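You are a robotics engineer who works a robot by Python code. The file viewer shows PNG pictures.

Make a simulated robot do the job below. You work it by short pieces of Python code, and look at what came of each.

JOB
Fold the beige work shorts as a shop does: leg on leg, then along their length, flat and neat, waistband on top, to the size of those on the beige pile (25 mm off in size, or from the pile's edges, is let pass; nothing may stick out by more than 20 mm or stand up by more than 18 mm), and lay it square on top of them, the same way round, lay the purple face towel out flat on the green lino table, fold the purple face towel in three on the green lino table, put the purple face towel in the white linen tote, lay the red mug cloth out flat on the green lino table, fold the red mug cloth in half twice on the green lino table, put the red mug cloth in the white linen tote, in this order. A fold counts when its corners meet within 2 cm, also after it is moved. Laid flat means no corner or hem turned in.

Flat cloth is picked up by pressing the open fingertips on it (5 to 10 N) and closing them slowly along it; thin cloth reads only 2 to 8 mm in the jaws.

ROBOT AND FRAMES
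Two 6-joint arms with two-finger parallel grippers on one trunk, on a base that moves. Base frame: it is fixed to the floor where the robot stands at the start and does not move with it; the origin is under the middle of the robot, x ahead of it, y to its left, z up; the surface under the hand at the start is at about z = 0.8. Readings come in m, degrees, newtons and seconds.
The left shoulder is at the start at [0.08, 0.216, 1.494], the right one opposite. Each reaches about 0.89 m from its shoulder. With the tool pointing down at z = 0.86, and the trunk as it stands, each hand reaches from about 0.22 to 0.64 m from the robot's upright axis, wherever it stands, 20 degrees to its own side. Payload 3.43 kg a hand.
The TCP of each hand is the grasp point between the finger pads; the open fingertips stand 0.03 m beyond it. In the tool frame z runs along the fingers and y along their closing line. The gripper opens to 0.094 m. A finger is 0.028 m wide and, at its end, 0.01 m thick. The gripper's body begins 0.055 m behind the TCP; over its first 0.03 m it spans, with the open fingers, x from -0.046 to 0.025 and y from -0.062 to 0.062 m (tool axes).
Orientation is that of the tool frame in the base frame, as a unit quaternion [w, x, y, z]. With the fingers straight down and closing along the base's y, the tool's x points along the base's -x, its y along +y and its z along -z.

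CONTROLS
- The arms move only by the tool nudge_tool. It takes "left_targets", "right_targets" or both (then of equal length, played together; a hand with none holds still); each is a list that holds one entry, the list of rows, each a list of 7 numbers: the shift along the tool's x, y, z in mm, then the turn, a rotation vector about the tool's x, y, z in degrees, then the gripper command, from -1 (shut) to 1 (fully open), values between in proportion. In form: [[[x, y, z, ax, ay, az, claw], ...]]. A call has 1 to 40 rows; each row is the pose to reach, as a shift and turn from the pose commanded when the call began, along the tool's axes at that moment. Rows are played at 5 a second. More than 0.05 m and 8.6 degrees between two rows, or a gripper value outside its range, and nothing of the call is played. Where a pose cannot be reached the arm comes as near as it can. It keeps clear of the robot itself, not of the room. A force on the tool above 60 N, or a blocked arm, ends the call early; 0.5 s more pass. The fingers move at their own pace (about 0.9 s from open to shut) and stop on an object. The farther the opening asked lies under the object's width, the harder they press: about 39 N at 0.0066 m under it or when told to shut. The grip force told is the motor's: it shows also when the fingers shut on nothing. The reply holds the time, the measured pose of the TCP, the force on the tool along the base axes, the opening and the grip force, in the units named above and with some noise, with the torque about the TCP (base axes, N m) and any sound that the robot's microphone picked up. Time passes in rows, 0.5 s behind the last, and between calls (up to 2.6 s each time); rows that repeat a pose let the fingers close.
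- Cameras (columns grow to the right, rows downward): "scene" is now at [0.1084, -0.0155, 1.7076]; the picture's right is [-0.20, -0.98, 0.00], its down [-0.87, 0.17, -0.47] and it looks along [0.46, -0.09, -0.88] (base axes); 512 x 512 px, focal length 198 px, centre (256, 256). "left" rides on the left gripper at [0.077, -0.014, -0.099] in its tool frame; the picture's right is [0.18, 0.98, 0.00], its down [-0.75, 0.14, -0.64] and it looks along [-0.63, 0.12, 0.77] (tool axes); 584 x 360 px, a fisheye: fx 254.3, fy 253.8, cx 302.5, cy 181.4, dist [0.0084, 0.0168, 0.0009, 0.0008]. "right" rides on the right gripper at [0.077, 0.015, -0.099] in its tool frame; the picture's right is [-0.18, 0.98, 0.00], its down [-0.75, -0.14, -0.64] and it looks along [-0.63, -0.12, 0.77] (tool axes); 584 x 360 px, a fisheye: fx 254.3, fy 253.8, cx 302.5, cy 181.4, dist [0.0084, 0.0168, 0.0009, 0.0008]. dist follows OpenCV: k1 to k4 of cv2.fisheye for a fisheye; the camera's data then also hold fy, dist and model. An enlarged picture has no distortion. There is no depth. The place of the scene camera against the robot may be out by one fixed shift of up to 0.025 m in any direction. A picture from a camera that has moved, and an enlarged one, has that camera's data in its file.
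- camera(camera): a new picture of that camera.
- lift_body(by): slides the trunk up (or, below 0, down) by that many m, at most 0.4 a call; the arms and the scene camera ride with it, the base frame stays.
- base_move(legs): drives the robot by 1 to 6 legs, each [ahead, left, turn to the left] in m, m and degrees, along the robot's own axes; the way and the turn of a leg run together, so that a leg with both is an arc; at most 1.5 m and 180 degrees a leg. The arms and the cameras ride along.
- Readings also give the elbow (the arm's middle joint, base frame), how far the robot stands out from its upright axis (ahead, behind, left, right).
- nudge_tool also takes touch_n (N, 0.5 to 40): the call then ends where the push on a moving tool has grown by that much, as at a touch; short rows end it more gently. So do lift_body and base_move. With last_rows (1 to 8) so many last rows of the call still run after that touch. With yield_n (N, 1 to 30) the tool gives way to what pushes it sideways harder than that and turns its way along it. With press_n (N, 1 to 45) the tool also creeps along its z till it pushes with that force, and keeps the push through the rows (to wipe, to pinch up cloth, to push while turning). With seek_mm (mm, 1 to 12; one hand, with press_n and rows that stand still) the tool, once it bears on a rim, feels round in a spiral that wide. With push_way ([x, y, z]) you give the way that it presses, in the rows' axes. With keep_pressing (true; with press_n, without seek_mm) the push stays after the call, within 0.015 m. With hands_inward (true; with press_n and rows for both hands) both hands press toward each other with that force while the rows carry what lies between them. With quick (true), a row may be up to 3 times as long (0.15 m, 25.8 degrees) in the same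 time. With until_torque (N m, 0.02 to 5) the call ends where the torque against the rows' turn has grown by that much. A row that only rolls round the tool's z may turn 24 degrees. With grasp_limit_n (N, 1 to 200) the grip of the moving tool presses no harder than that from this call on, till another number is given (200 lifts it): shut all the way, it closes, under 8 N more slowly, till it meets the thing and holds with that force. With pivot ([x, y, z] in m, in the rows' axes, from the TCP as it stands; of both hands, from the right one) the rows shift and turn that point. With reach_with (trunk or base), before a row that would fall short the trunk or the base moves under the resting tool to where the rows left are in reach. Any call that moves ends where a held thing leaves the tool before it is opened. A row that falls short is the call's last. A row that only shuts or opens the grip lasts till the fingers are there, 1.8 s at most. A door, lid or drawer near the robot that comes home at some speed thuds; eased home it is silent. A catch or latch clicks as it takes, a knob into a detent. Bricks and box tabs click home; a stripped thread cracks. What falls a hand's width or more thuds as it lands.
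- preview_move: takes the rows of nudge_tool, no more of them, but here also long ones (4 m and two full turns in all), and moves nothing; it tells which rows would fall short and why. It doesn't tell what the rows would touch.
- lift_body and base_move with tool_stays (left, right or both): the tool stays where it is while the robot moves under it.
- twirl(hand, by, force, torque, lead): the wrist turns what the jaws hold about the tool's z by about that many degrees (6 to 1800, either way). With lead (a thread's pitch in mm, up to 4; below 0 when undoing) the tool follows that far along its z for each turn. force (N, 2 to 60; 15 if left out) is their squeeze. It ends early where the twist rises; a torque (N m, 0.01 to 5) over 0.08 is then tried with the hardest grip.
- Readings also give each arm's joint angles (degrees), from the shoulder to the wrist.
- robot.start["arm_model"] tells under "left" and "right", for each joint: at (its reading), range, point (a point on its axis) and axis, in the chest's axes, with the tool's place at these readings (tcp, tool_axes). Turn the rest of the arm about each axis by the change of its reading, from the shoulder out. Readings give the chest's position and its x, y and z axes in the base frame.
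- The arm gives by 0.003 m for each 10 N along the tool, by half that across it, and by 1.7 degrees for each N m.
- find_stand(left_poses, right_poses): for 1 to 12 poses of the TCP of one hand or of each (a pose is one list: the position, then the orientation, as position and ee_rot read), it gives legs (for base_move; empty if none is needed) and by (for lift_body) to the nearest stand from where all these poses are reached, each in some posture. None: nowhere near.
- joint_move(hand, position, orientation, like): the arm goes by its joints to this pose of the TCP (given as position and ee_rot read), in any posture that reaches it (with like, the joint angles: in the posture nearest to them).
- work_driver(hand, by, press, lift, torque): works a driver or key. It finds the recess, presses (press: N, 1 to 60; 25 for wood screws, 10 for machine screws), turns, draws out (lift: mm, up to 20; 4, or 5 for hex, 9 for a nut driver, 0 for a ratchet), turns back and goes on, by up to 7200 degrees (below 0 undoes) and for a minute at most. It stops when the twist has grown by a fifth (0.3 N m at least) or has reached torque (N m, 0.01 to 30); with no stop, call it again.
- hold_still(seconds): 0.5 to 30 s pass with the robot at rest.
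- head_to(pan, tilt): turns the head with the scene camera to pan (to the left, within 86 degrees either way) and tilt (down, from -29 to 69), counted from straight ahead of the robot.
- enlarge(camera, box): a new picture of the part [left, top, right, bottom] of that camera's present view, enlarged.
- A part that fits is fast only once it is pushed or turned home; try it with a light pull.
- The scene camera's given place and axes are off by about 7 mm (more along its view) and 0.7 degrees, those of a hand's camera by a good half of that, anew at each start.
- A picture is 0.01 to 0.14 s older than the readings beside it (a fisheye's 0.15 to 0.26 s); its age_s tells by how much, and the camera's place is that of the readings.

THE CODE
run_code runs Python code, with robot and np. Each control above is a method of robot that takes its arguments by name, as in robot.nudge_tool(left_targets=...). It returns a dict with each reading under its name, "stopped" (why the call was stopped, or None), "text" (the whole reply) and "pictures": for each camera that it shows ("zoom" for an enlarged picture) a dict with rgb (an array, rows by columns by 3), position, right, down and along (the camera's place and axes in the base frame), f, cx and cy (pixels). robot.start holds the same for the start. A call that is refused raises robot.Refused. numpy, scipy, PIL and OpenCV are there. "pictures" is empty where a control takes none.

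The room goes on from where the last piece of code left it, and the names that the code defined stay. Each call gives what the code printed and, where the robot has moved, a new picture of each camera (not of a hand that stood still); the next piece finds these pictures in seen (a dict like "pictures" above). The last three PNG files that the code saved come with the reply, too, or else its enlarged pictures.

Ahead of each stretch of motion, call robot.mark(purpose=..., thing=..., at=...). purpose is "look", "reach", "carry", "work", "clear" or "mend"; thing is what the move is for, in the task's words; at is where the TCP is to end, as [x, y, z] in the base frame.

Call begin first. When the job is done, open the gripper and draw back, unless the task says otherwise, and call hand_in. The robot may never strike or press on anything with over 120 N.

Request:
begin()

```text
The code runs in /workdir/runs/start0.
clock: 0.0
left_position: [0.5797, 0.2672, 1.0828]
left_ee_rot: [0.0, 0.0, 1.0, 0.0]
left_force: [0.0, 0.0, 0.0]
left_ft_torque: [0.0, 0.0, 0.0]
left_gripper_width: 0.0941
left_grip_force: 0.0
left_joint angles: [5.9, 27.1, 0.0, 87.7, 0.0, -114.8, -5.9]
left_elbow: [0.277, 0.236, 1.188]
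right_position: [0.4488, -0.1055, 1.0348]
right_ee_rot: [0.0, -0.001, 1.0, 0.0]
right_force: [0.0, 0.0, 0.0]
right_ft_torque: [0.0, 0.0, 0.0]
right_gripper_width: 0.0941
right_grip_force: 0.1
right_joint angles: [-16.6, 7.1, 0.0, 108.1, 0.0, -115.1, 16.5]
right_elbow: [0.158, -0.192, 1.139]
trunk travel left (down, up): [-0.825, 0.015]
robot x, y, heading: [0.0016, -0.0055, 0.2]
stands out: [0.63, 0.33, 0.33, 0.3]
chest position: [0.0004, 0.0, 1.4937]
chest axes: [[1.0, 0.0, -0.0002], [0.0, 1.0, 0.0], [0.0002, 0.0, 1.0]]
head pan, tilt: [-11.3, 62.2]
at 0 s; pictures: scene, right, left
```

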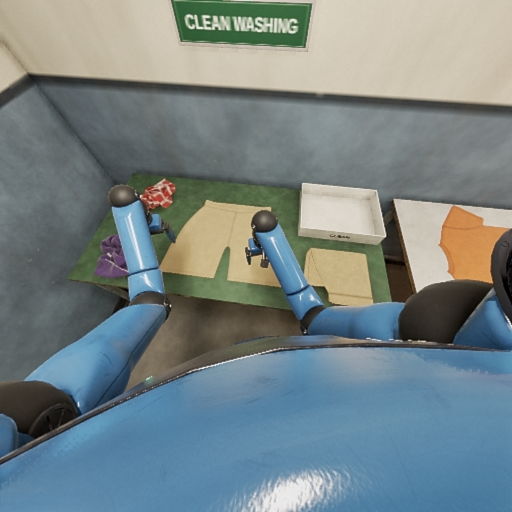

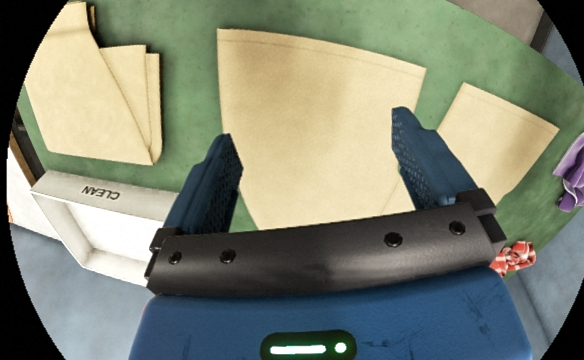

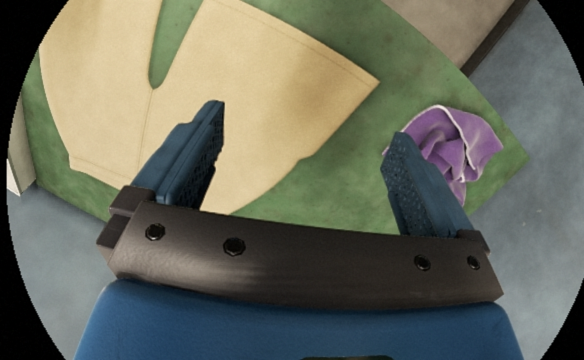

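```python
print(robot.start.keys())
for k,v in robot.start['pictures'].items():
    print(k,{a:(b if a!='rgb' else b.shape) for a,b in v.items()})
print(robot.start['arm_model'])
r=robot.enlarge(camera='scene',box=[60,150,240,330])
z1=r['pictures']['zoom']
print({a:(b if a!='rgb' else b.shape) for a,b in z1.items()})
r=robot.enlarge(camera='scene',box=[150,160,310,320])
z2=r['pictures']['zoom']
r=robot.enlarge(camera='scene',box=[270,170,410,310])
z3=r['pictures']['zoom']
print(r['text'])
```

```text
dict_keys(['stopped', 'text', 'clock', 'left_position', 'left_ee_rot', 'left_force', 'left_ft_torque', 'left_gripper_width', 'left_grip_force', 'left_joint angles', 'left_elbow', 'right_position', 'right_ee_rot', 'right_force', 'right_ft_torque', 'right_gripper_width', 'right_grip_force', 'right_joint angles', 'right_elbow', 'trunk travel left (down, up)', 'robot x, y, heading', 'stands out', 'chest position', 'chest axes', 'head pan, tilt', 'pictures', 'arm_model'])
scene {'position': array([ 0.1084, -0.0155,  1.7076]), 'right': array([-1.955e-01, -9.807e-01,  1.000e-04]), 'down': array([-0.8675,  0.1729, -0.4665]), 'along': array([ 0.4575, -0.0913, -0.8845]), 'f': 198.2, 'cx': 256.0, 'cy': 256.0, 'age_s': 0.038, 'rgb': (512, 512, 3)}
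right {'position': array([ 0.3706, -0.0902,  1.1339]), 'right': array([0.1825, 0.9832, 0.0017]), 'down': array([ 0.7535, -0.1409,  0.6423]), 'along': array([ 0.6317, -0.1159, -0.7665]), 'f': 254.3, 'cx': 302.5, 'cy': 181.4, 'fy': 253.8, 'dist': array([0.0084, 0.0168, 0.0009, 0.0008]), 'model': 'fisheye', 'age_s': 0.198, 'rgb': (360, 584, 3)}
left {'position': array([0.5025, 0.2522, 1.1827]), 'right': array([-0.1839,  0.9829,  0.0016]), 'down': array([0.7532, 0.1399, 0.6428]), 'along': array([ 0.6316,  0.1195, -0.766 ]), 'f': 254.3, 'cx': 302.5, 'cy': 181.4, 'fy': 253.8, 'dist': array([0.0084, 0.0168, 0.0009, 0.0008]), 'model': 'fisheye', 'age_s': 0.214, 'rgb': (360, 584, 3)}
{'left': {'at': [5.89, 27.14, 0.0, 87.72, 0.0, -114.82, -5.89], 'range': [[-107.0, 107.0], [-66.0, 124.0], [0.0, 0.0], [2.0, 147.0], [-164.0, 164.0], [-115.0, 115.0], [-172.0, 172.0]], 'point': [[0.0796, 0.2156, 0.1021], [0.0796, 0.2156, 0.0002], [0.129, 0.2207, -0.0965], [0.2769, 0.2359, -0.3054], [0.3841, 0.247, -0.2962], [0.579, 0.2671, -0.2054], [0.5791, 0.2671, -0.2754]], 'axis': [[-0.0002, 0.0, 1.0], [0.1026, -0.9947, 0.0], [0.0, 0.0, 0.0], [0.1026, -0.9947, 0.0], [-0.9025, -0.093, -0.4206], [0.1026, -0.9947, -0.0001], [-0.001, -0.0002, 1.0]], 'slides': [False, False, False, False, False, False, False], 'tcp': [0.5792, 0.2671, -0.4104], 'tool_axes': [[-1.0, 0.0, -0.001], [0.0, 1.0, 0.0002], [0.001, 0.0002, -1.0]]}, 'right': {'at': [-16.65, 7.06, 0.0, 108.07, -0.01, -115.08, 16.53], 'range': [[-107.0, 107.0], [-66.0, 124.0], [0.0, 0.0], [2.0, 147.0], [-164.0, 164.0], [-115.0, 115.0], [-172.0, 172.0]], 'point': [[0.0796, -0.2157, 0.1021], [0.0796, -0.2157, 0.0002], [0.0925, -0.2118, -0.1077], [0.1576, -0.1924, -0.3549], [0.2608, -0.1615, -0.3452], [0.4481, -0.1055, -0.2535], [0.4482, -0.1055, -0.3235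]], 'axis': [[0.0002, 0.0, -1.0], [0.2865, -0.9581, 0.0], [0.0, 0.0, 0.0], [0.2865, -0.9581, 0.0], [0.8673, 0.2593, 0.4248], [0.2864, -0.9581, 0.0003], [0.0011, 0.0001, -1.0]], 'slides': [False, False, False, False, False, False, False], 'tcp': [0.4483, -0.1055, -0.4585], 'tool_axes': [[-1.0, -0.0019, -0.0011], [-0.0019, 1.0, 0.0001], [0.0011, 0.0001, -1.0]]}}
{'position': array([ 0.1084, -0.0155,  1.7076]), 'right': array([-1.955e-01, -9.807e-01,  1.000e-04]), 'down': array([-0.8675,  0.1729, -0.4665]), 'along': array([ 0.4575, -0.0913, -0.8845]), 'f': 563.9, 'cx': 557.5, 'cy': 301.5, 'age_s': 0.038, 'rgb': (512, 512, 3)}
3.66 times; it has an f, cx and cy of its own
at 0 s; pictures: 002_zoom.png, 003_zoom.png, 004_zoom.png
```

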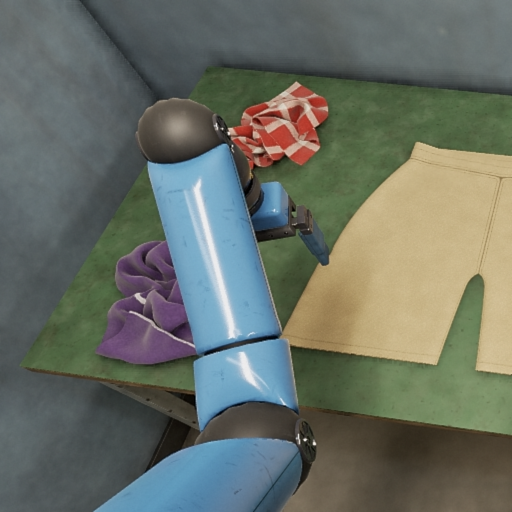

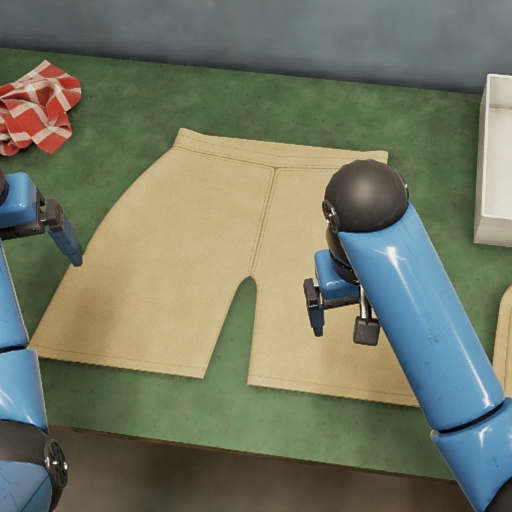

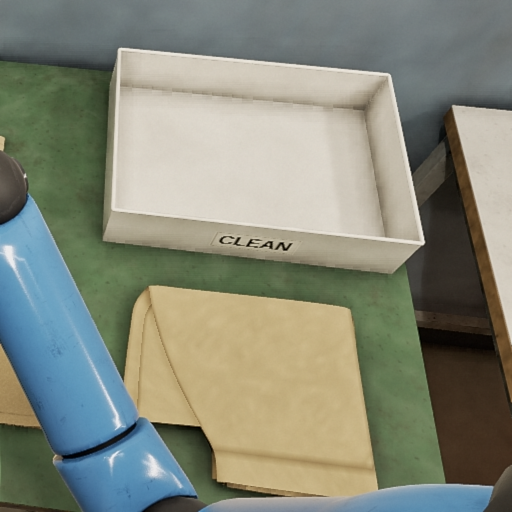

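```python
import cv2, numpy as np
from PIL import Image
from scipy.spatial.transform import Rotation as R
def ray(p,u,v):
    if p.get('model')=='fisheye':
        K=np.array([[p['f'],0,p['cx']],[0,p['fy'],p['cy']],[0,0,1]])
        xy=cv2.fisheye.undistortPoints(np.array([[[u,v]]],float),K,np.array(p['dist'],float))[0,0]
    else:
        xy=((u-p['cx'])/p['f'],(v-p['cy'])/p['f'])
    return np.array(p['along'])+xy[0]*np.array(p['right'])+xy[1]*np.array(p['down'])
def hit(p,u,v,z=0.8):
    d=ray(p,u,v); o=np.array(p['position']); return o+d*(z-o[2])/d[2]
def proj(p,P):
    P=np.asarray(P,float); d=P-np.array(p['position'])
    x=d@np.array(p['right']);y=d@np.array(p['down']);z=d@np.array(p['along'])
    if p.get('model')=='fisheye':
        r=np.hypot(x,y); th=np.arctan2(r,z); k=p['dist']
        td=th*(1+k[0]*th**2+k[1]*th**4+k[2]*th**6+k[3]*th**8)
        s=td/np.maximum(r,1e-9)
        return np.stack([p['cx']+p['f']*x*s,p['cy']+p['fy']*y*s],-1)
    return np.stack([p['cx']+p['f']*x/z,p['cy']+p['f']*y/z],-1)
def tri(*obs):
    A=np.zeros((3,3));b=np.zeros(3)
    for p,u,v in obs:
        d=ray(p,u,v);d/=np.linalg.norm(d);M=np.eye(3)-np.outer(d,d);A+=M;b+=M@np.array(p['position'])
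    return np.linalg.solve(A,b)
def ortho(p,x0,x1,y0,y1,z=0.8,s=1000,grid=0.05,name=None):
    # up = +x, left=+y
    xs=np.arange(x1,x0,-1/s); ys=np.arange(y1,y0,-1/s)
    X,Y=np.meshgrid(xs,ys,indexing='ij'); P=np.stack([X,Y,np.full_like(X,z)],-1)
    uv=proj(p,P).astype(np.float32)
    im=cv2.remap(np.ascontiguousarray(p['rgb']),uv[...,0],uv[...,1],cv2.INTER_CUBIC)
    if grid:
        ov=im.copy()
        for gx in np.arange(np.ceil(x0/grid)*grid,x1,grid):
            i=int(round((x1-gx)*s)); cv2.line(ov,(0,i),(im.shape[1],i),(0,255,255),1)
        for gy in np.arange(np.ceil(y0/grid)*grid,y1,grid):
            j=int(round((y1-gy)*s)); cv2.line(ov,(j,0),(j,im.shape[0]),(0,255,255),1)
        im=cv2.addWeighted(ov,0.3,im,0.7,0)
        for gx in np.arange(np.ceil(x0/grid)*grid,x1,grid):
            i=int(round((x1-gx)*s)); cv2.putText(im,'%.2f'%gx,(0,i-2),0,0.38,(0,0,255),1)
        for gy in np.arange(np.ceil(y0/grid)*grid,y1,grid):
            j=int(round((y1-gy)*s)); cv2.putText(im,'%.2f'%gy,(j-12,10),0,0.35,(0,0,255),1)
    if name: Image.fromarray(im).save(name)
    return im
S0=robot.start['pictures']
z4=robot.enlarge(camera='scene',box=[295,235,385,325])['pictures']['zoom']
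z5=robot.enlarge(camera='right',box=[10,0,210,200])['pictures']['zoom']
z6=robot.enlarge(camera='right',box=[200,0,580,220])['pictures']['zoom']
```

```text
at 0 s; pictures: 005_zoom.png, 006_zoom.png, 007_zoom.png
```

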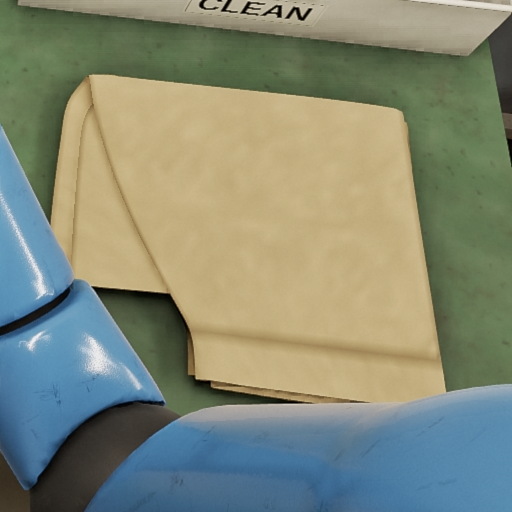

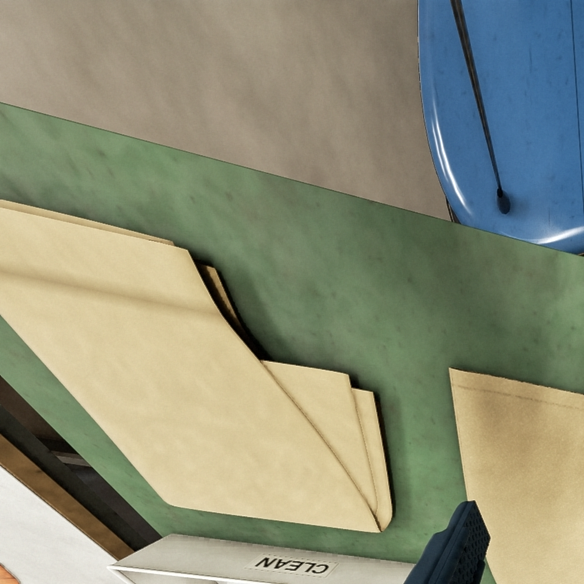

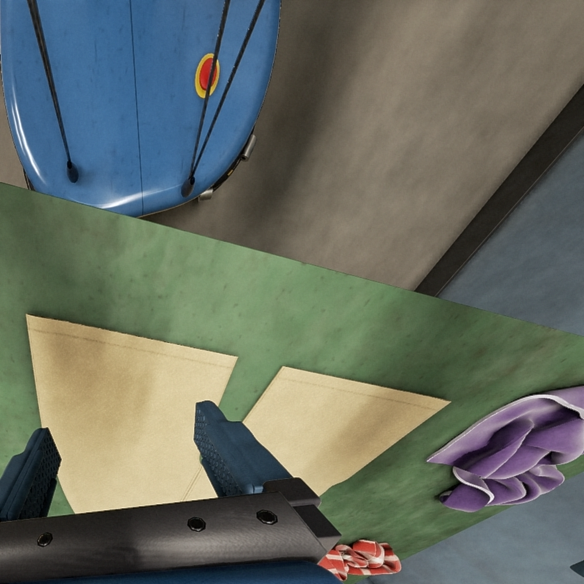

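```python
np.set_printoptions(precision=4,suppress=True)
print(tri((z2,249,385),(z6,237,357)), tri((z2,204,378),(z6,283,366),(S0['left'],209,-7)))
print(tri((z1,283,345),(z6,451,402)),tri((S0['left'],380,82),(z6,451,402)))
print(tri((z4,195,378),(z5,188,248)))
print(tri((z4,170,293),(z5,260,360)))
print(tri((z4,89,75),(z5,378,530)))
print(tri((z4,400,109),(z5,167,502)))
zs=robot.enlarge(camera='scene',box=[60,60,410,410])['pictures']['zoom']
ortho(zs,0.2,1.15,-0.7,0.95,0.8,s=750,name='a.png')
ortho(S0['right'],0.2,1.0,-0.7,0.6,0.8,s=900,name='b.png')
ortho(S0['left'],0.2,1.0,-0.3,0.9,0.8,s=900,name='c.png')
```

```text
[0.4629 0.0495 0.8326] [0.4979 0.1212 0.8077]
[0.5799 0.3672 0.8261] [0.5931 0.3883 0.8141]
[ 0.2687 -0.3786  0.8174]
[ 0.3413 -0.3892  0.8116]
[ 0.5565 -0.3981  0.8066]
[ 0.4574 -0.6495  0.8199]
at 0 s; pictures: a.png, b.png, c.png
```

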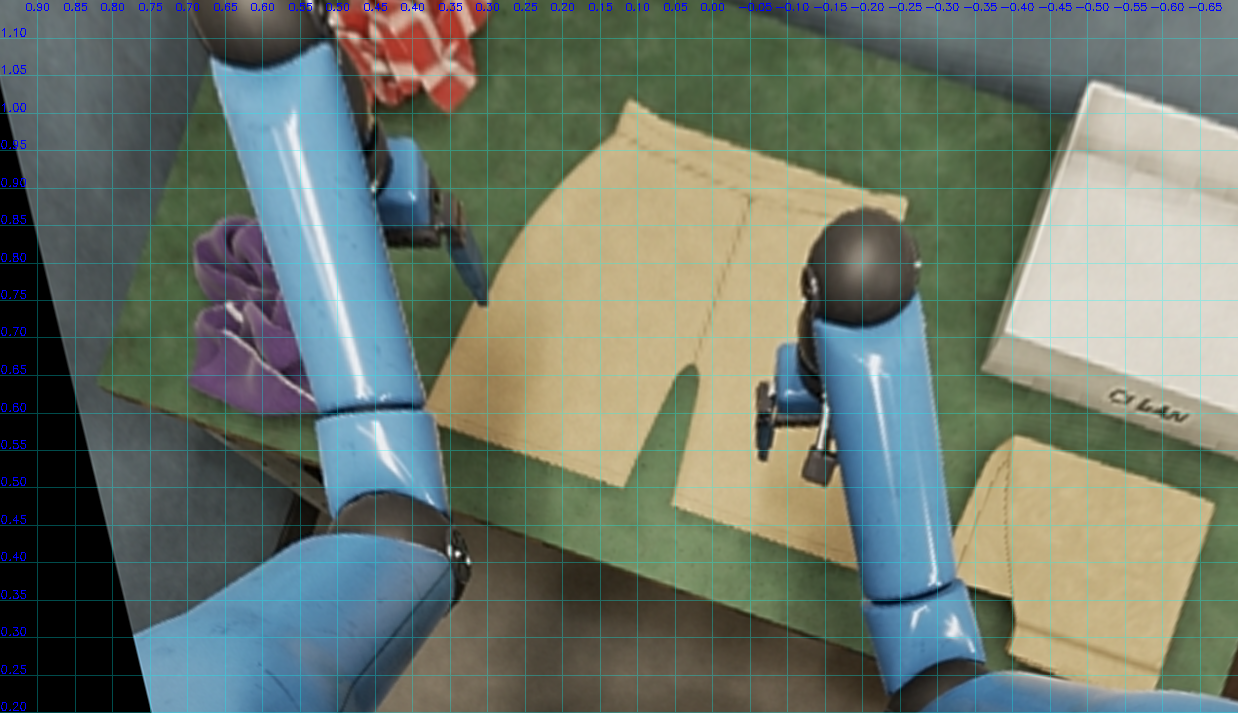

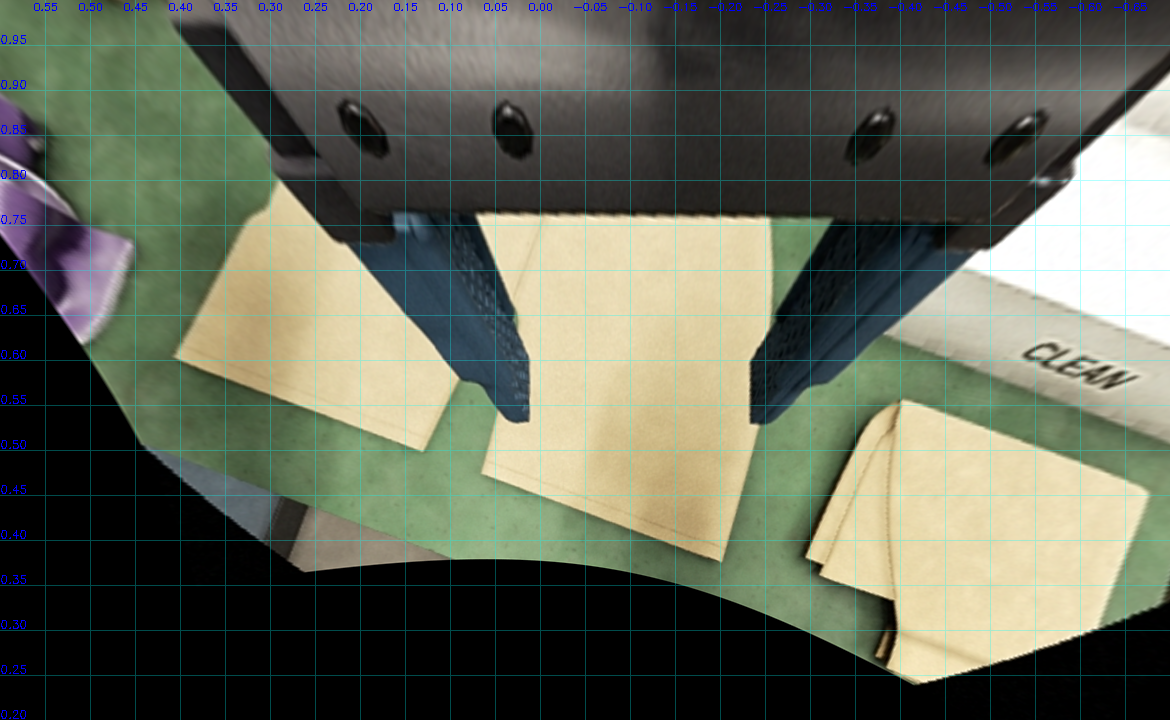

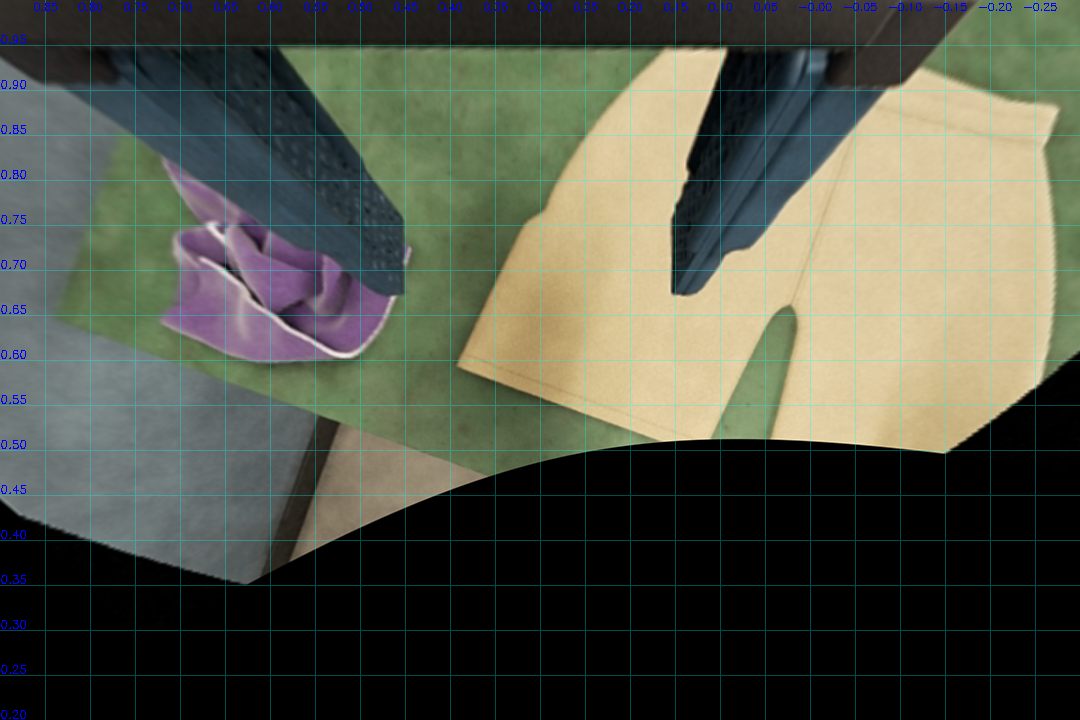

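```python
import time
z7=robot.enlarge(camera='right',box=[100,0,480,20])['pictures']['zoom']
z8=robot.enlarge(camera='left',box=[80,0,460,20])['pictures']['zoom']
z9=robot.enlarge(camera='left',box=[330,60,560,250])['pictures']['zoom']
for z in (0.2,0.3,0.4): print(hit(z6,140,216,z),hit(z6,0,60,z),hit(z6,280,20,z))
print({a:(b if a!='rgb' else b.shape) for a,b in z7.items()})
```

```text
[0.2347 0.0136 0.2   ] [-0.0429 -0.2605  0.2   ] [0.0227 0.3225 0.2   ]
[0.2493 0.0025 0.3   ] [ 0.0013 -0.2422  0.3   ] [0.0599 0.2784 0.3   ]
[ 0.2638 -0.0086  0.4   ] [ 0.0456 -0.224   0.4   ] [0.0972 0.2342 0.4   ]
{'position': array([ 0.3706, -0.0902,  1.1339]), 'right': array([0.1825, 0.9832, 0.0017]), 'down': array([ 0.7535, -0.1409,  0.6423]), 'along': array([ 0.6317, -0.1159, -0.7665]), 'f': 254.8, 'cx': 321.4, 'cy': 529.5, 'age_s': 0.198, 'rgb': (584, 584, 3)}
at 0 s; pictures: 009_zoom.png, 010_zoom.png, 011_zoom.png
```

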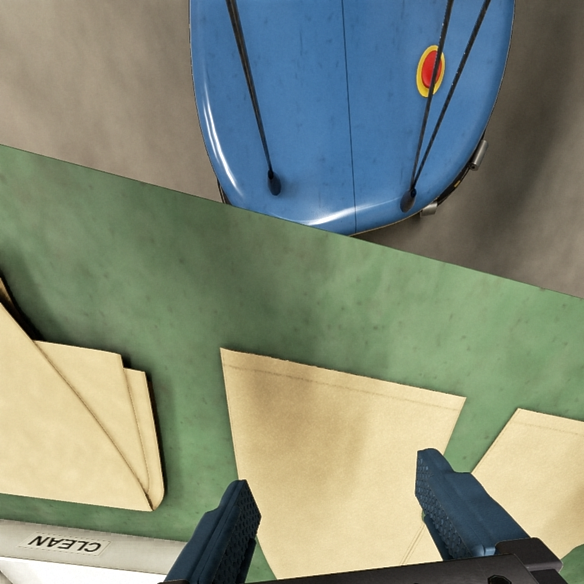

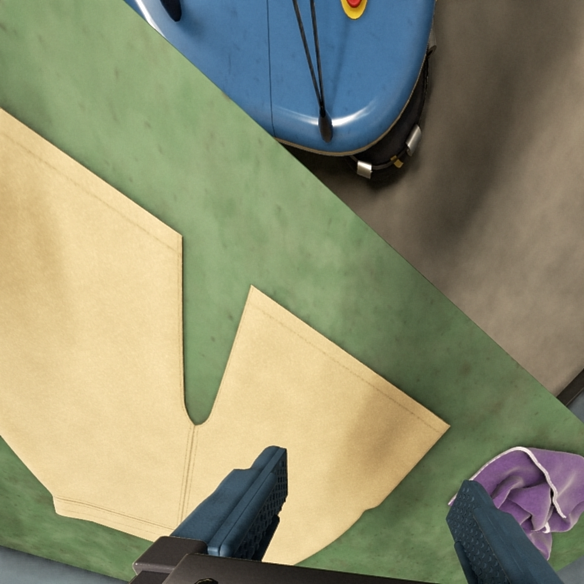

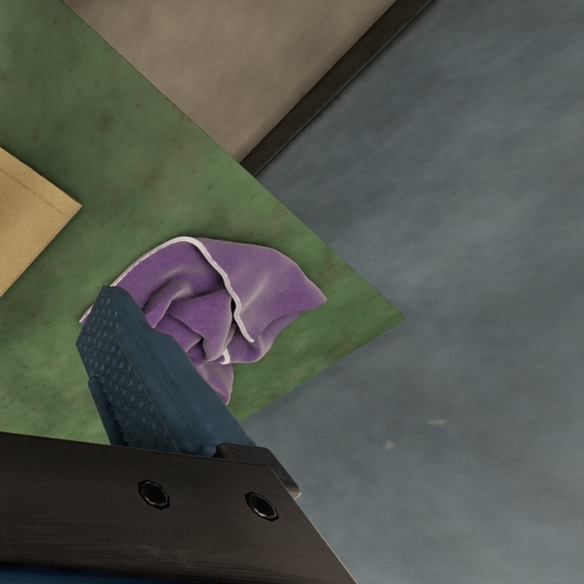

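```python
foot=tri((z7,408,198),(z8,325,126)); print('foot',foot)
def plane(p,a,b):
    n=np.cross(ray(p,*a),ray(p,*b)); return n/np.linalg.norm(n)
for a,b in (((452,0),(292,0)),((487,0),(310,0))):
    d=np.cross(plane(z7,(410,190),a),plane(z8,(324,118),b)); d/=d[2]; print(d, foot+d*(0.8-foot[2]))
print('estop',tri((z7,432,70),(z8,355,0)))
# table edge and the wall
for q in ((z8,406,319),(z9,406,318),(z9,80,16),(z7,0,146),(z7,583,297),(z1,21,369),(z1,207,68),(z2,511,486),(z2,100,50),(z3,445,485),(z3,408,275)):
    print(q[1:],hit(*q,0.8))
AM=robot.start['arm_model']
def fk(side,q):
    m=AM[side]; P=np.array(m['point']);A=np.array(m['axis']);at=np.array(m['at'])
    Rm=np.eye(3);t=np.zeros(3);pts=[]
    for i in range(7):
        pts.append(Rm@P[i]+t)
        if np.linalg.norm(A[i])<0.5: continue
        Ri=R.from_rotvec(A[i]/np.linalg.norm(A[i])*np.radians(q[i]-at[i])).as_matrix()
        t=t+Rm@(P[i]-Ri@P[i]); Rm=Rm@Ri
    return Rm@np.array(m['tcp'])+t, Rm@np.array(m['tool_axes']).T, np.array(pts)
from scipy.optimize import least_squares
def ik(side,p,Rt,q0=None):
    m=AM[side]; rg=np.array(m['range'],float); idx=[0,1,3,4,5,6]
    q0=np.array(m['at'] if q0 is None else q0,float)
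    def f(x):
        q=np.zeros(7);q[idx]=x;a,b,_=fk(side,q)
        return np.r_[(a-p)*1000,R.from_matrix(b@Rt.T).as_rotvec()*200]
    s=least_squares(f,np.clip(q0[idx],rg[idx,0]+.5,rg[idx,1]-.5),bounds=(rg[idx,0],rg[idx,1]),xtol=1e-5,ftol=1e-6)
    q=np.zeros(7);q[idx]=s.x
    return q,np.linalg.norm(s.fun)
print(fk('left',AM['left']['at']))
print(robot.find_stand.__doc__)
print([a for a in dir(robot) if not a.startswith('_')])
```

```text
foot [0.2239 0.1178 0.3005]
[-0.158  -0.1404  1.    ] [0.145  0.0477 0.8   ]
[-0.192   0.0027  1.    ] [0.128  0.1192 0.8   ]
estop [0.0901 0.1569 0.2861]
(406, 319) [0.4901 0.2963 0.8   ]
(406, 318) [0.647  0.8412 0.8   ]
(80, 16) [0.464  0.3384 0.8   ]
(0, 146) [ 0.2296 -0.3103  0.8   ]
(583, 297) [0.4031 0.1624 0.8   ]
(21, 369) [0.6292 0.8168 0.8   ]
(207, 68) [1.34   0.5709 0.8   ]
(511, 486) [ 0.2514 -0.2908  0.8   ]
(100, 50) [1.2607 0.2565 0.8   ]
(445, 485) [ 0.2177 -0.6745  0.8   ]
(408, 275) [ 0.5109 -0.7782  0.8   ]
(array([ 0.5792,  0.2671, -0.4104]), array([[-1.    ,  0.    ,  0.001 ],
       [ 0.    ,  1.    ,  0.0002],
       [-0.001 ,  0.0002, -1.    ]]), array([[ 0.0796,  0.2156,  0.1021],
       [ 0.0796,  0.2156,  0.0002],
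       [ 0.129 ,  0.2207, -0.0965],
       [ 0.2769,  0.2359, -0.3054],
       [ 0.3841,  0.247 , -0.2962],
       [ 0.579 ,  0.2671, -0.2054],
       [ 0.5791,  0.2671, -0.2754]]))
None
['Refused', 'start']
at 0 s; pictures: none, as the robot has not moved
```

```python
TH=np.radians(-19.5)
RT=R.from_euler('z',TH).as_matrix()   # table axes (u away, v left) in base
def T2B(p): return np.asarray(p,float)@RT.T
def B2T(p): return np.asarray(p,float)@RT
def hitT(p,u,v,z=0.8): return B2T(hit(p,u,v,z))
def orthoT(p,u0,u1,v0,v1,z=0.8,s=1000,grid=0.05,name=None):
    q=dict(p)
    for k in ('position','right','down','along'): q[k]=B2T(p[k])
    return ortho(q,u0,u1,v0,v1,z,s,grid,name)
for z in (0.8,0.81):
  print('z',z)
  for nm,obs in dict(hemRO=[(z7,220,348),(z6,26,314),(z5,449,368),(z3,41,428)],hemRI=[(z7,466,398),(z8,182,235),(z2,249,385)],hemLI=[(z7,518,408),(z8,251,285),(z2,204,378)],hemLO=[(z6,451,402),(z8,450,427),(z1,283,345)],
                   waistR=[(z8,55,513),(z2,388,151)],waistL=[(z2,180,128)],crotch=[(z8,197,425),(z2,250,276)],
                   pFarL=[(z4,89,75),(z5,378,530)],pFarR=[(z4,400,109),(z5,167,502)],pWaistL=[(z4,195,378),(z5,188,248)],pHemL=[(z4,73,287),(z5,349,374)],pHemL2=[(z5,373,391)],pWaistR=[(z3,378,497)]).items():
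    print(nm,*[hitT(*o,z)[:2] for o in obs])
orthoT(z4,0.3,0.72,-0.56,-0.1,0.815,s=1500,name='a.png')
orthoT(z5,0.3,0.72,-0.56,-0.1,0.815,s=1500,name='b.png')
orthoT(z8,0.3,1.0,-0.1,0.7,0.8,s=1000,name='c.png')
```

```text
z 0.8
hemRO [ 0.4222 -0.0638] [ 0.4219 -0.0635] [ 0.4222 -0.0636] [ 0.4324 -0.0533]
hemRI [0.4265 0.2216] [0.4238 0.2105] [0.4293 0.2065]
hemLI [0.427  0.2902] [0.4254 0.279 ] [0.4306 0.2769]
hemLO [0.4338 0.5873] [0.4298 0.5714] [0.4273 0.5527]
waistR [0.9234 0.0321] [0.919  0.0472]
waistL [0.9189 0.4445]
crotch [0.6153 0.2453] [0.6179 0.2449]
pFarL [ 0.6688 -0.1893] [ 0.6552 -0.1946]
pFarR [ 0.6733 -0.4713] [ 0.6503 -0.4845]
pWaistL [ 0.3948 -0.2789] [ 0.3711 -0.2749]
pHemL [ 0.4586 -0.1792] [ 0.4444 -0.17  ]
pHemL2 [ 0.4569 -0.149 ]
pWaistR [ 0.4027 -0.4777]
z 0.81
hemRO [ 0.4209 -0.0608] [ 0.4206 -0.0604] [ 0.4209 -0.0605] [ 0.4288 -0.0525]
hemRI [0.4251 0.2161] [0.4229 0.2156] [0.4257 0.2044]
hemLI [0.4256 0.2827] [0.4244 0.2823] [0.427  0.2741]
hemLO [0.4322 0.5709] [0.4288 0.5671] [0.4238 0.5468]
waistR [0.9094 0.0419] [0.9101 0.0469]
waistL [0.91   0.4398]
crotch [0.6094 0.2495] [0.6123 0.2425]
pFarL [ 0.6626 -0.187 ] [ 0.647  -0.1876]
pFarR [ 0.6671 -0.4659] [ 0.6422 -0.4688]
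pWaistL [ 0.3916 -0.2756] [ 0.3714 -0.2655]
pHemL [ 0.4547 -0.177 ] [ 0.4424 -0.1638]
pHemL2 [ 0.4546 -0.1434]
pWaistR [ 0.3995 -0.4722]
at 0 s; pictures: a.png, b.png, c.png
```

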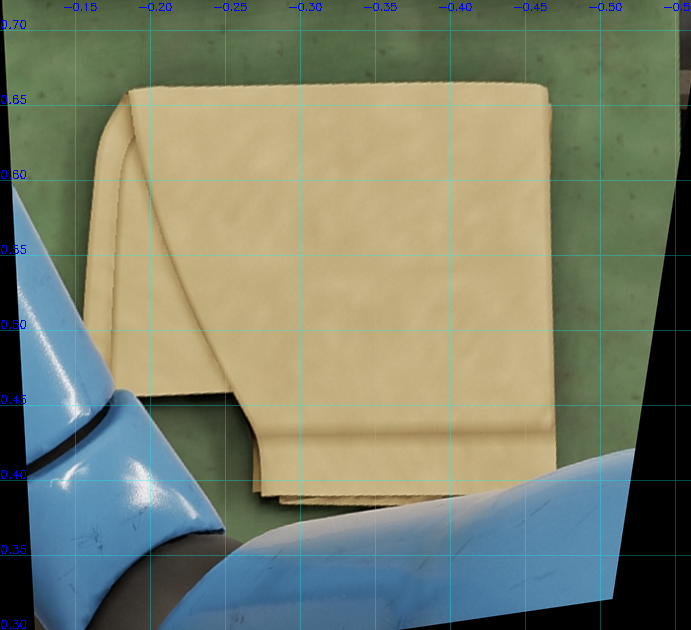

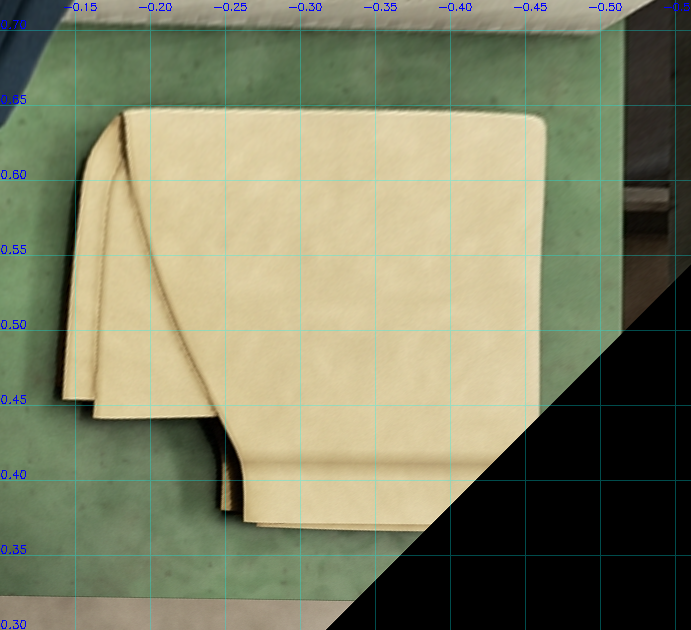

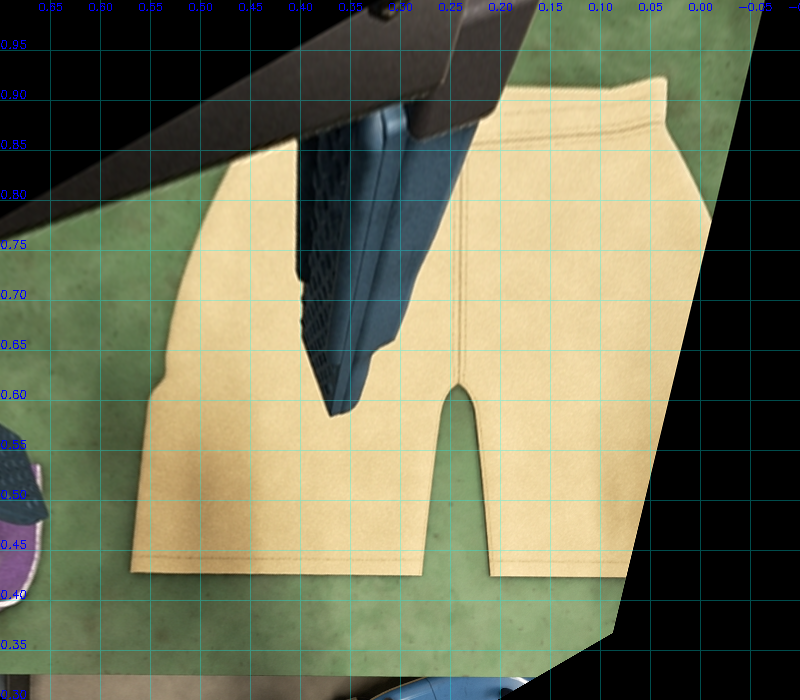

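```python
RD=np.array([[-1,0,0],[0,1,0],[0,0,-1.]])  # fingers down, closing along y, camera towards the robot
def Rz(a): return R.from_euler('z',a,degrees=True).as_matrix()
def Rx(a): return R.from_euler('x',a,degrees=True).as_matrix()
def Ry(a): return R.from_euler('y',a,degrees=True).as_matrix()
def ori(yaw=0,out=0,roll=0):
    # table frame; out>0: fingers point away (along yawed u); roll>0: fingers point to the (yawed) left
    return Rz(yaw)@Rx(roll)@Ry(-out)@RD
def armT(side,stand,tcp,Rt,q0=None):
    u,v,h,zc=stand; Rb=Rz(h); o=np.array([u,v,zc])
    q,e=ik(side,Rb.T@(tcp-o),Rb.T@Rt,q0)
    a,b,pts=fk(side,q)
    W=lambda x: Rb@x+o
    cam=a+b@np.array([0.077,0,-0.099])
    caps=[(W(pts[1]),W(pts[3]),0.055),(W(pts[3]),W(pts[5]),0.048),(W(pts[5]),W(a-0.06*b[:,2]),0.05),(W(cam),W(cam),0.03)]
    return q,e,caps
def segd(a,b,c,d):
    t=np.linspace(0,1,9)[:,None]; P=a+(b-a)*t; Q=c+(d-c)*t
    return np.linalg.norm(P[:,None]-Q[None],axis=2).min()
def clear(c1,c2): return min(segd(a,b,c,d)-r-s for a,b,r in c1 for c,d,s in c2)
ZT=0.808
def test(stand,farside,outf,outn,hn=0.16,hf=0.11,verbose=False):
    ns='right' if farside=='left' else 'left'
    worst=1;E=0;qf=qn=None
    for t in (0,0.25,0.5,0.7,0.85,1):
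        s=np.sin(np.pi*t)
        Rf=ori(0,outf);Rn=ori(0,outn)
        pf=np.array([0.885,0.055+0.38*t,ZT+hf*s])-0.03*Rf[:,2]
        pn=np.array([0.44,-0.05+0.6*t,ZT+hn*s])-0.03*Rn[:,2]
        qf,ef,cf=armT(farside,stand,pf,Rf,qf); qn,en,cn=armT(ns,stand,pn,Rn,qn)
        c=clear(cf,cn); worst=min(worst,c);E=max(E,ef,en)
        if verbose: print(t,qf.round(),round(ef,1),qn.round(),round(en,1),round(c,3))
        elif E>3: return E,worst
    return E,worst
res=[]
t0=time.time()
for farside,sg in (('left',1),('right',-1)):
  for dv in (-0.1,0,0.08,0.16):
    for h in (20,35,50):
      for zc in (1.3,1.37,1.44):
        for outf in (25,40):
          for outn in (0,20):
            st=(0.125,0.245+sg*dv,-sg*h,zc)
            E,w=test(st,farside,outf,outn)
            if E<3: res.append((round(w,3),farside,st,outf,outn))
print(time.time()-t0)
res.sort(reverse=True)
for r_ in res[:25]: print(r_)
```

```text
14.873732566833496
(np.float64(-0.037), 'right', (0.125, 0.16499999999999998, 50, 1.37), 25, 20)
(np.float64(-0.038), 'left', (0.125, 0.325, -50, 1.37), 25, 20)
(np.float64(-0.082), 'left', (0.125, 0.325, -50, 1.37), 40, 20)
(np.float64(-0.089), 'right', (0.125, 0.16499999999999998, 50, 1.37), 40, 20)
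at 0 s; pictures: none, as the robot has not moved
```

```python
za=robot.enlarge(camera='scene',box=[75,265,175,365])['pictures']['zoom']
zb=robot.enlarge(camera='scene',box=[340,200,460,320])['pictures']['zoom']
zc_=robot.enlarge(camera='right',box=[0,0,160,60])['pictures']['zoom']
```

```text
at 0 s; pictures: 012_zoom.png, 013_zoom.png, 014_zoom.png
```

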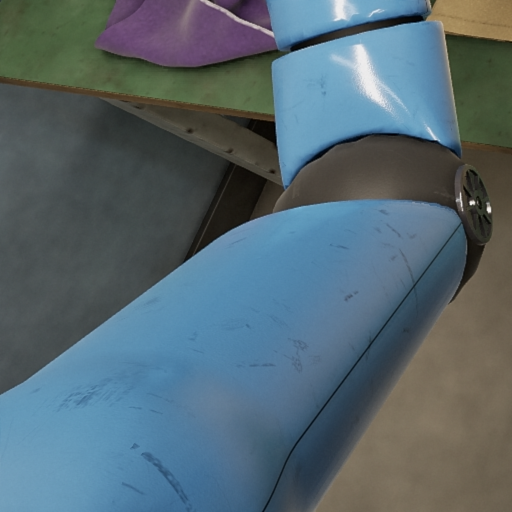

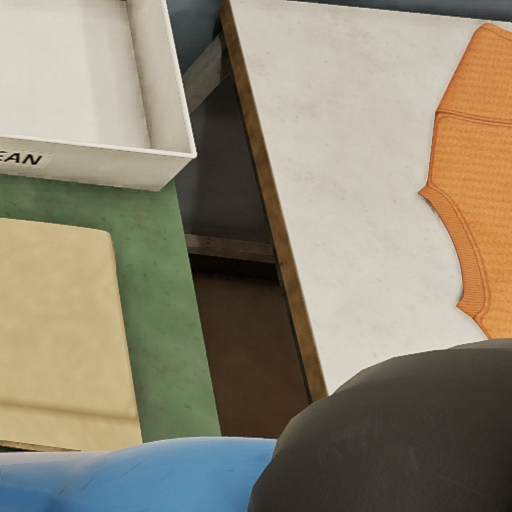

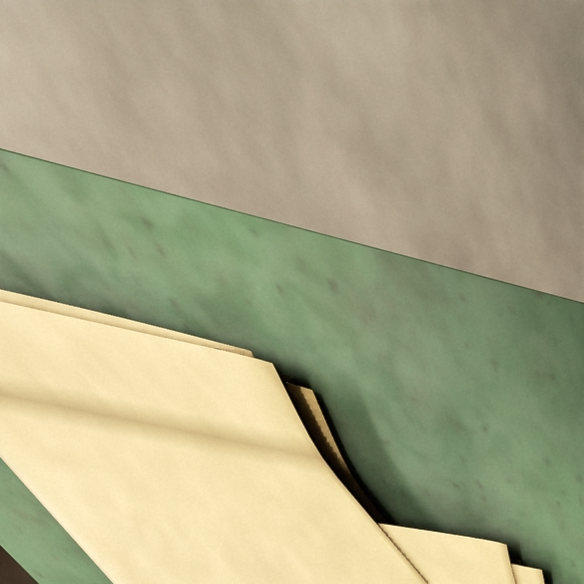

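```python
def cfg(stand,pf,Rf,pn,Rn):
    qf,ef,cf=armT('right',stand,np.array(pf)-0.03*Rf[:,2],Rf); qn,en,cn=armT('left',stand,np.array(pn)-0.03*Rn[:,2],Rn)
    return max(ef,en),clear(cf,cn),qf,qn,min(cf[0][1][2],cn[0][1][2])
for h in (30,45,60):
  for zc in (1.28,1.33,1.38):
    for outf in (10,20,30):
      line='h%d zc%.2f out%d '%(h,zc,outf)
      for nm,pf,pn in (('S',(0.89,0.06,ZT),(0.44,-0.045,ZT)),('E',(0.89,0.43,ZT),(0.44,0.555,ZT))):
        ok=[]
        for vb in np.arange(-0.35,0.4,0.05):
            if not(0<pn[1]-vb<0.6): continue
            E,c,qf,qn,ez=cfg((0.13,vb,h,zc),pf,ori(0,outf),pn,ori(0,0))
            if E<2 and c>0.02 and qf[3]>12: ok.append(round(float(vb),2))
        line+=nm+str(ok)
      print(line)
```

```text
h30 zc1.28 out10 S[]E[]
h30 zc1.28 out20 S[]E[]
h30 zc1.28 out30 S[]E[]
h30 zc1.33 out10 S[-0.05]E[0.3, 0.35]
h30 zc1.33 out20 S[-0.15, -0.1]E[0.25, 0.3, 0.35]
h30 zc1.33 out30 S[-0.15]E[0.2, 0.25, 0.3, 0.35]
h30 zc1.38 out10 S[]E[0.35]
h30 zc1.38 out20 S[-0.1, -0.05]E[0.3, 0.35]
h30 zc1.38 out30 S[-0.1]E[0.25, 0.3, 0.35]
h45 zc1.28 out10 S[]E[0.15, 0.2]
h45 zc1.28 out20 S[]E[0.1, 0.15, 0.2]
h45 zc1.28 out30 S[]E[0.1, 0.15, 0.2]
h45 zc1.33 out10 S[-0.15]E[0.2, 0.25, 0.3, 0.35]
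h45 zc1.33 out20 S[-0.2]E[0.15, 0.2, 0.25, 0.3, 0.35]
h45 zc1.33 out30 S[-0.25, -0.2]E[0.15, 0.2, 0.25, 0.3, 0.35]
h45 zc1.38 out10 S[-0.15, -0.1, -0.05]E[0.25, 0.3, 0.35]
h45 zc1.38 out20 S[-0.15]E[0.2, 0.25, 0.3, 0.35]
h45 zc1.38 out30 S[-0.2]E[0.15, 0.2, 0.25, 0.3, 0.35]
h60 zc1.28 out10 S[-0.3, -0.25, -0.2]E[0.1, 0.15, 0.2, 0.25, 0.3, 0.35]
h60 zc1.28 out20 S[-0.35, -0.3, -0.25]E[0.05, 0.1, 0.15, 0.2, 0.25, 0.3, 0.35]
h60 zc1.28 out30 S[-0.35, -0.3, -0.25]E[-0.0, 0.05, 0.1, 0.15, 0.2, 0.25, 0.3, 0.35]
h60 zc1.33 out10 S[-0.25, -0.2]E[0.1, 0.15, 0.2, 0.25, 0.3, 0.35]
h60 zc1.33 out20 S[-0.3, -0.25]E[0.1, 0.15, 0.2, 0.25, 0.3, 0.35]
h60 zc1.33 out30 S[-0.3, -0.25]E[0.05, 0.1, 0.15, 0.2, 0.25, 0.3, 0.35]
h60 zc1.38 out10 S[-0.2, -0.15]E[0.15, 0.2, 0.25, 0.3, 0.35]
h60 zc1.38 out20 S[-0.25, -0.2]E[0.1, 0.15, 0.2, 0.25, 0.3, 0.35]
h60 zc1.38 out30 S[-0.3, -0.25]E[0.1, 0.15, 0.2, 0.25, 0.3, 0.35]
at 0 s; pictures: none, as the robot has not moved
```

```python
from scipy.spatial.transform import Slerp
ST={'last':robot.start,'cmd':{}}
def q2R(q): return R.from_quat([q[1],q[2],q[3],q[0]]).as_matrix()
def R2q(M):
    x,y,z,w=R.from_matrix(M).as_quat(); return [w,x,y,z]
def meas(s):
    r=ST['last']; return B2T(r[s+'_position']), RT.T@q2R(r[s+'_ee_rot'])
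def cur(s):
    p,M=meas(s); c=ST['cmd'].get(s)
    if c is not None and np.linalg.norm(c[0]-p)<0.004 and R.from_matrix(c[1].T@M).magnitude()<np.radians(1.2): return c[0],c[1]
    return p,M
CL={'left':1.0,'right':1.0}
def claw(w): return float(np.clip(w/0.094*2-1,-1,1))
def stand():
    r=ST['last']; c=B2T(r['chest position']); ax=B2T(r['chest axes'][0])
    return np.array([c[0],c[1],np.degrees(np.arctan2(ax[1],ax[0])),c[2]])
def tip(s):
    p,M=meas(s); return p+0.03*M[:,2]
def rep(r):
    if 'left_position' in r: ST['last']=r
    print('t',r.get('clock'),'stopped:',r['stopped'],'| stand',stand().round(3))
    for s in ('left','right'):
        print(' ',s,'tip',tip(s).round(4),'F',B2T(ST['last'][s+'_force']).round(1),'w',ST['last'][s+'_gripper_width'],'g',ST['last'][s+'_grip_force'],'q',ST['last'][s+'_joint angles'])
    ex=[l for l in r['text'].split('\n') if not any(l.startswith(k) for k in ('clock','left_','right_','trunk tr','robot x','stands','chest','head pan'))]
    if ex: print('  ',' / '.join(ex))
    return r
def W(t,M,c=None):   # waypoint from finger-tip position (table frame)
    return (np.array(t,float)-0.03*M[:,2],M,c)
def torows(s,poses,base=None):
    p0,M0=base or cur(s)
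    return [[float(x) for x in np.r_[M0.T@(p-p0)*1000,np.degrees(R.from_matrix(M0.T@M).as_rotvec()),c]] for p,M,c in poses]
def expand(paths,step=0.04,ang=7.5,ns=None):
    # paths: {side:[waypoints]} equal counts; returns {side:[poses]}
    out={s:[] for s in paths}; prev={s:(*cur(s),CL[s]) for s in paths}
    K=len(next(iter(paths.values())))
    for k in range(K):
        stp=step[k] if np.ndim(step) else step
        n=1
        for s in paths:
            p,M,c=paths[s][k]; a=prev[s]
            n=max(n,int(np.ceil(np.linalg.norm(p-a[0])/stp-1e-6)),int(np.ceil(np.degrees(R.from_matrix(a[1].T@M).magnitude())/ang-1e-6)))
        if ns is not None and ns[k]: n=max(n,ns[k])
        for s in paths:
            p,M,c=paths[s][k]; a=prev[s]; c=a[2] if c is None else c
            rv=R.from_matrix(a[1].T@M).as_rotvec()
            for i in range(1,n+1):
                t=i/n; out[s].append((a[0]+(p-a[0])*t,a[1]@R.from_rotvec(rv*t).as_matrix(),a[2]+(c-a[2])*t))
            prev[s]=(p,M,c)
    return out
def play(P,**kw):
    n=len(next(iter(P.values())))
    assert n<=40,n
    args={s+'_targets':[torows(s,P[s])] for s in P}
    r=robot.nudge_tool(**args,**kw)
    for s in P: ST['cmd'][s]=P[s][-1][:2]; CL[s]=P[s][-1][2]
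    if any(k in kw for k in ('press_n','touch_n')) or r['stopped']:
        for s in P: ST['cmd'].pop(s,None)
    return rep(r)
def go(L=None,Rr=None,step=0.04,ang=7.5,ns=None,pv=False,**kw):
    paths={}
    if L: paths['left']=L
    if Rr: paths['right']=Rr
    P=expand(paths,step,ang,ns)
    if pv:
        print(len(next(iter(P.values()))),'rows')
        print(robot.preview_move(**{s+'_targets':[torows(s,P[s])] for s in P})['text']); return P
    return play(P,**kw)
def hyp(st,L=None,Rr=None):
    # preview as if the robot stood at st
    s0=stand(); Rr_=Rz(s0[2]-st[2])
    f=lambda w:(Rr_@(w[0]-np.array([st[0],st[1],st[3]]))+np.array([s0[0],s0[1],s0[3]]),Rr_@w[1],0.0)
    a={}
    if L: a['left_targets']=[torows('left',[f(w) for w in L])]
    if Rr: a['right_targets']=[torows('right',[f(w) for w in Rr])]
    print(robot.preview_move(**a)['text'])
def mark(purpose,thing,t): robot.mark(purpose=purpose,thing=thing,at=[float(x) for x in T2B(t)])
print(stand())
for st,pf,pn in (((0.11,-0.12,50,1.37),(0.89,0.06,ZT),(0.44,-0.045,ZT)),((0.11,0.2,50,1.37),(0.89,0.43,ZT),(0.44,0.555,ZT))):
    print(cfg(st,pf,ori(0,15),pn,ori(0,0)))
    hyp(st,[W(np.array(pn)+[0,0,.1],ori()),W(pn,ori())],[W(np.array(pf)+[0,0,.1],ori(0,15)),W(pf,ori(0,15))])
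```

```text
[ 0.0004  0.0001 19.5     1.4937]
(np.float64(5.854775562583998e-13), np.float64(0.030438984377335346), array([ 22.8691,  38.3385,   0.    ,  44.9231,  -7.2209, -70.007 ,
        28.8112]), array([-65.6734,  17.0187,   0.    ,  81.1492,   0.0171, -98.1794,
        15.6774]), np.float64(1.034484236906323))
left hand would fall short: row 1, 2 (row 1: joint 5 at its end (1 is at the shoulder); short by 0.552 m and 49.0 degrees; no clear posture reaches the last pose from here; it does with the base 0.0 m ahead and -0.2 to the left; with reach_with the robot looks for a place from which the rows are in reach)
(np.float64(7.77723715483864e-12), np.float64(0.22496674309644626), array([ 18.5392,  47.458 ,   0.    ,  27.6143,  -8.7667, -62.4859,
        34.6574]), array([-30.7056,  18.594 ,   0.    ,  78.8465,   0.0124, -97.457 ,
       -19.2911]), np.float64(1.0385147023654029))
left hand would fall short: row 1 (row 1: joint 5 at its end (1 is at the shoulder); short by 0.274 m and 45.0 degrees; the last pose is in reach with the trunk moved by -0.05 m; with reach_with the robot looks for a place from which the rows are in reach)
at 0 s; pictures: scene
```

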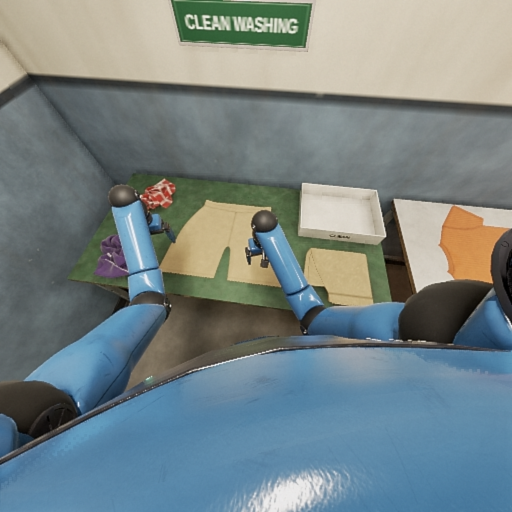

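```python
def drive(u,v,h,**kw):
    s=stand(); d=(Rz(-s[2])@np.array([u-s[0],v-s[1],0])); th=h-s[2]
    a=np.radians(th); k=1 if abs(a)<1e-4 else (a/2)/np.sin(a/2)
    d=Rz(-th/2)@d*k
    r=robot.base_move(legs=[[float(d[0]),float(d[1]),float(th)]],**kw); ST['cmd']={}
    return rep(r)
def trunk(zc,**kw):
    r=robot.lift_body(by=float(zc-stand()[3]),**kw); ST['cmd']={}
    return rep(r)
mark('reach','beige work shorts',(0.44,-0.045,0.84))
drive(0.105,-0.12,50)
trunk(1.37)
```

```text
t 2.1 stopped: None | stand [ 0.103 -0.118 50.222  1.494]
  left tip [0.2688 0.4972 1.0526] F [ 2.  -1.5  0. ] w 0.0941 g 0.0 q [5.9, 27.1, 0.0, 87.7, 0.0, -114.9, -5.9]
  right tip [0.4716 0.1584 1.0048] F [-0.5  0.2  0.6] w 0.0941 g 0.1 q [-16.6, 7.1, 0.0, 108.0, 0.0, -115.0, 16.5]
t 4.2 stopped: None | stand [ 0.105 -0.12  50.212  1.371]
  left tip [0.2712 0.4963 0.9297] F [-1.1 -1.1 -1.2] w 0.0941 g 0.0 q [5.9, 27.2, 0.0, 87.6, 0.0, -114.7, -5.9]
  right tip [0.4733 0.1571 0.8812] F [-0.7  1.4  0.4] w 0.0941 g 0.1 q [-16.7, 7.0, 0.0, 108.0, 0.0, -115.0, 16.6]
at 4 s; pictures: scene, right, left
```

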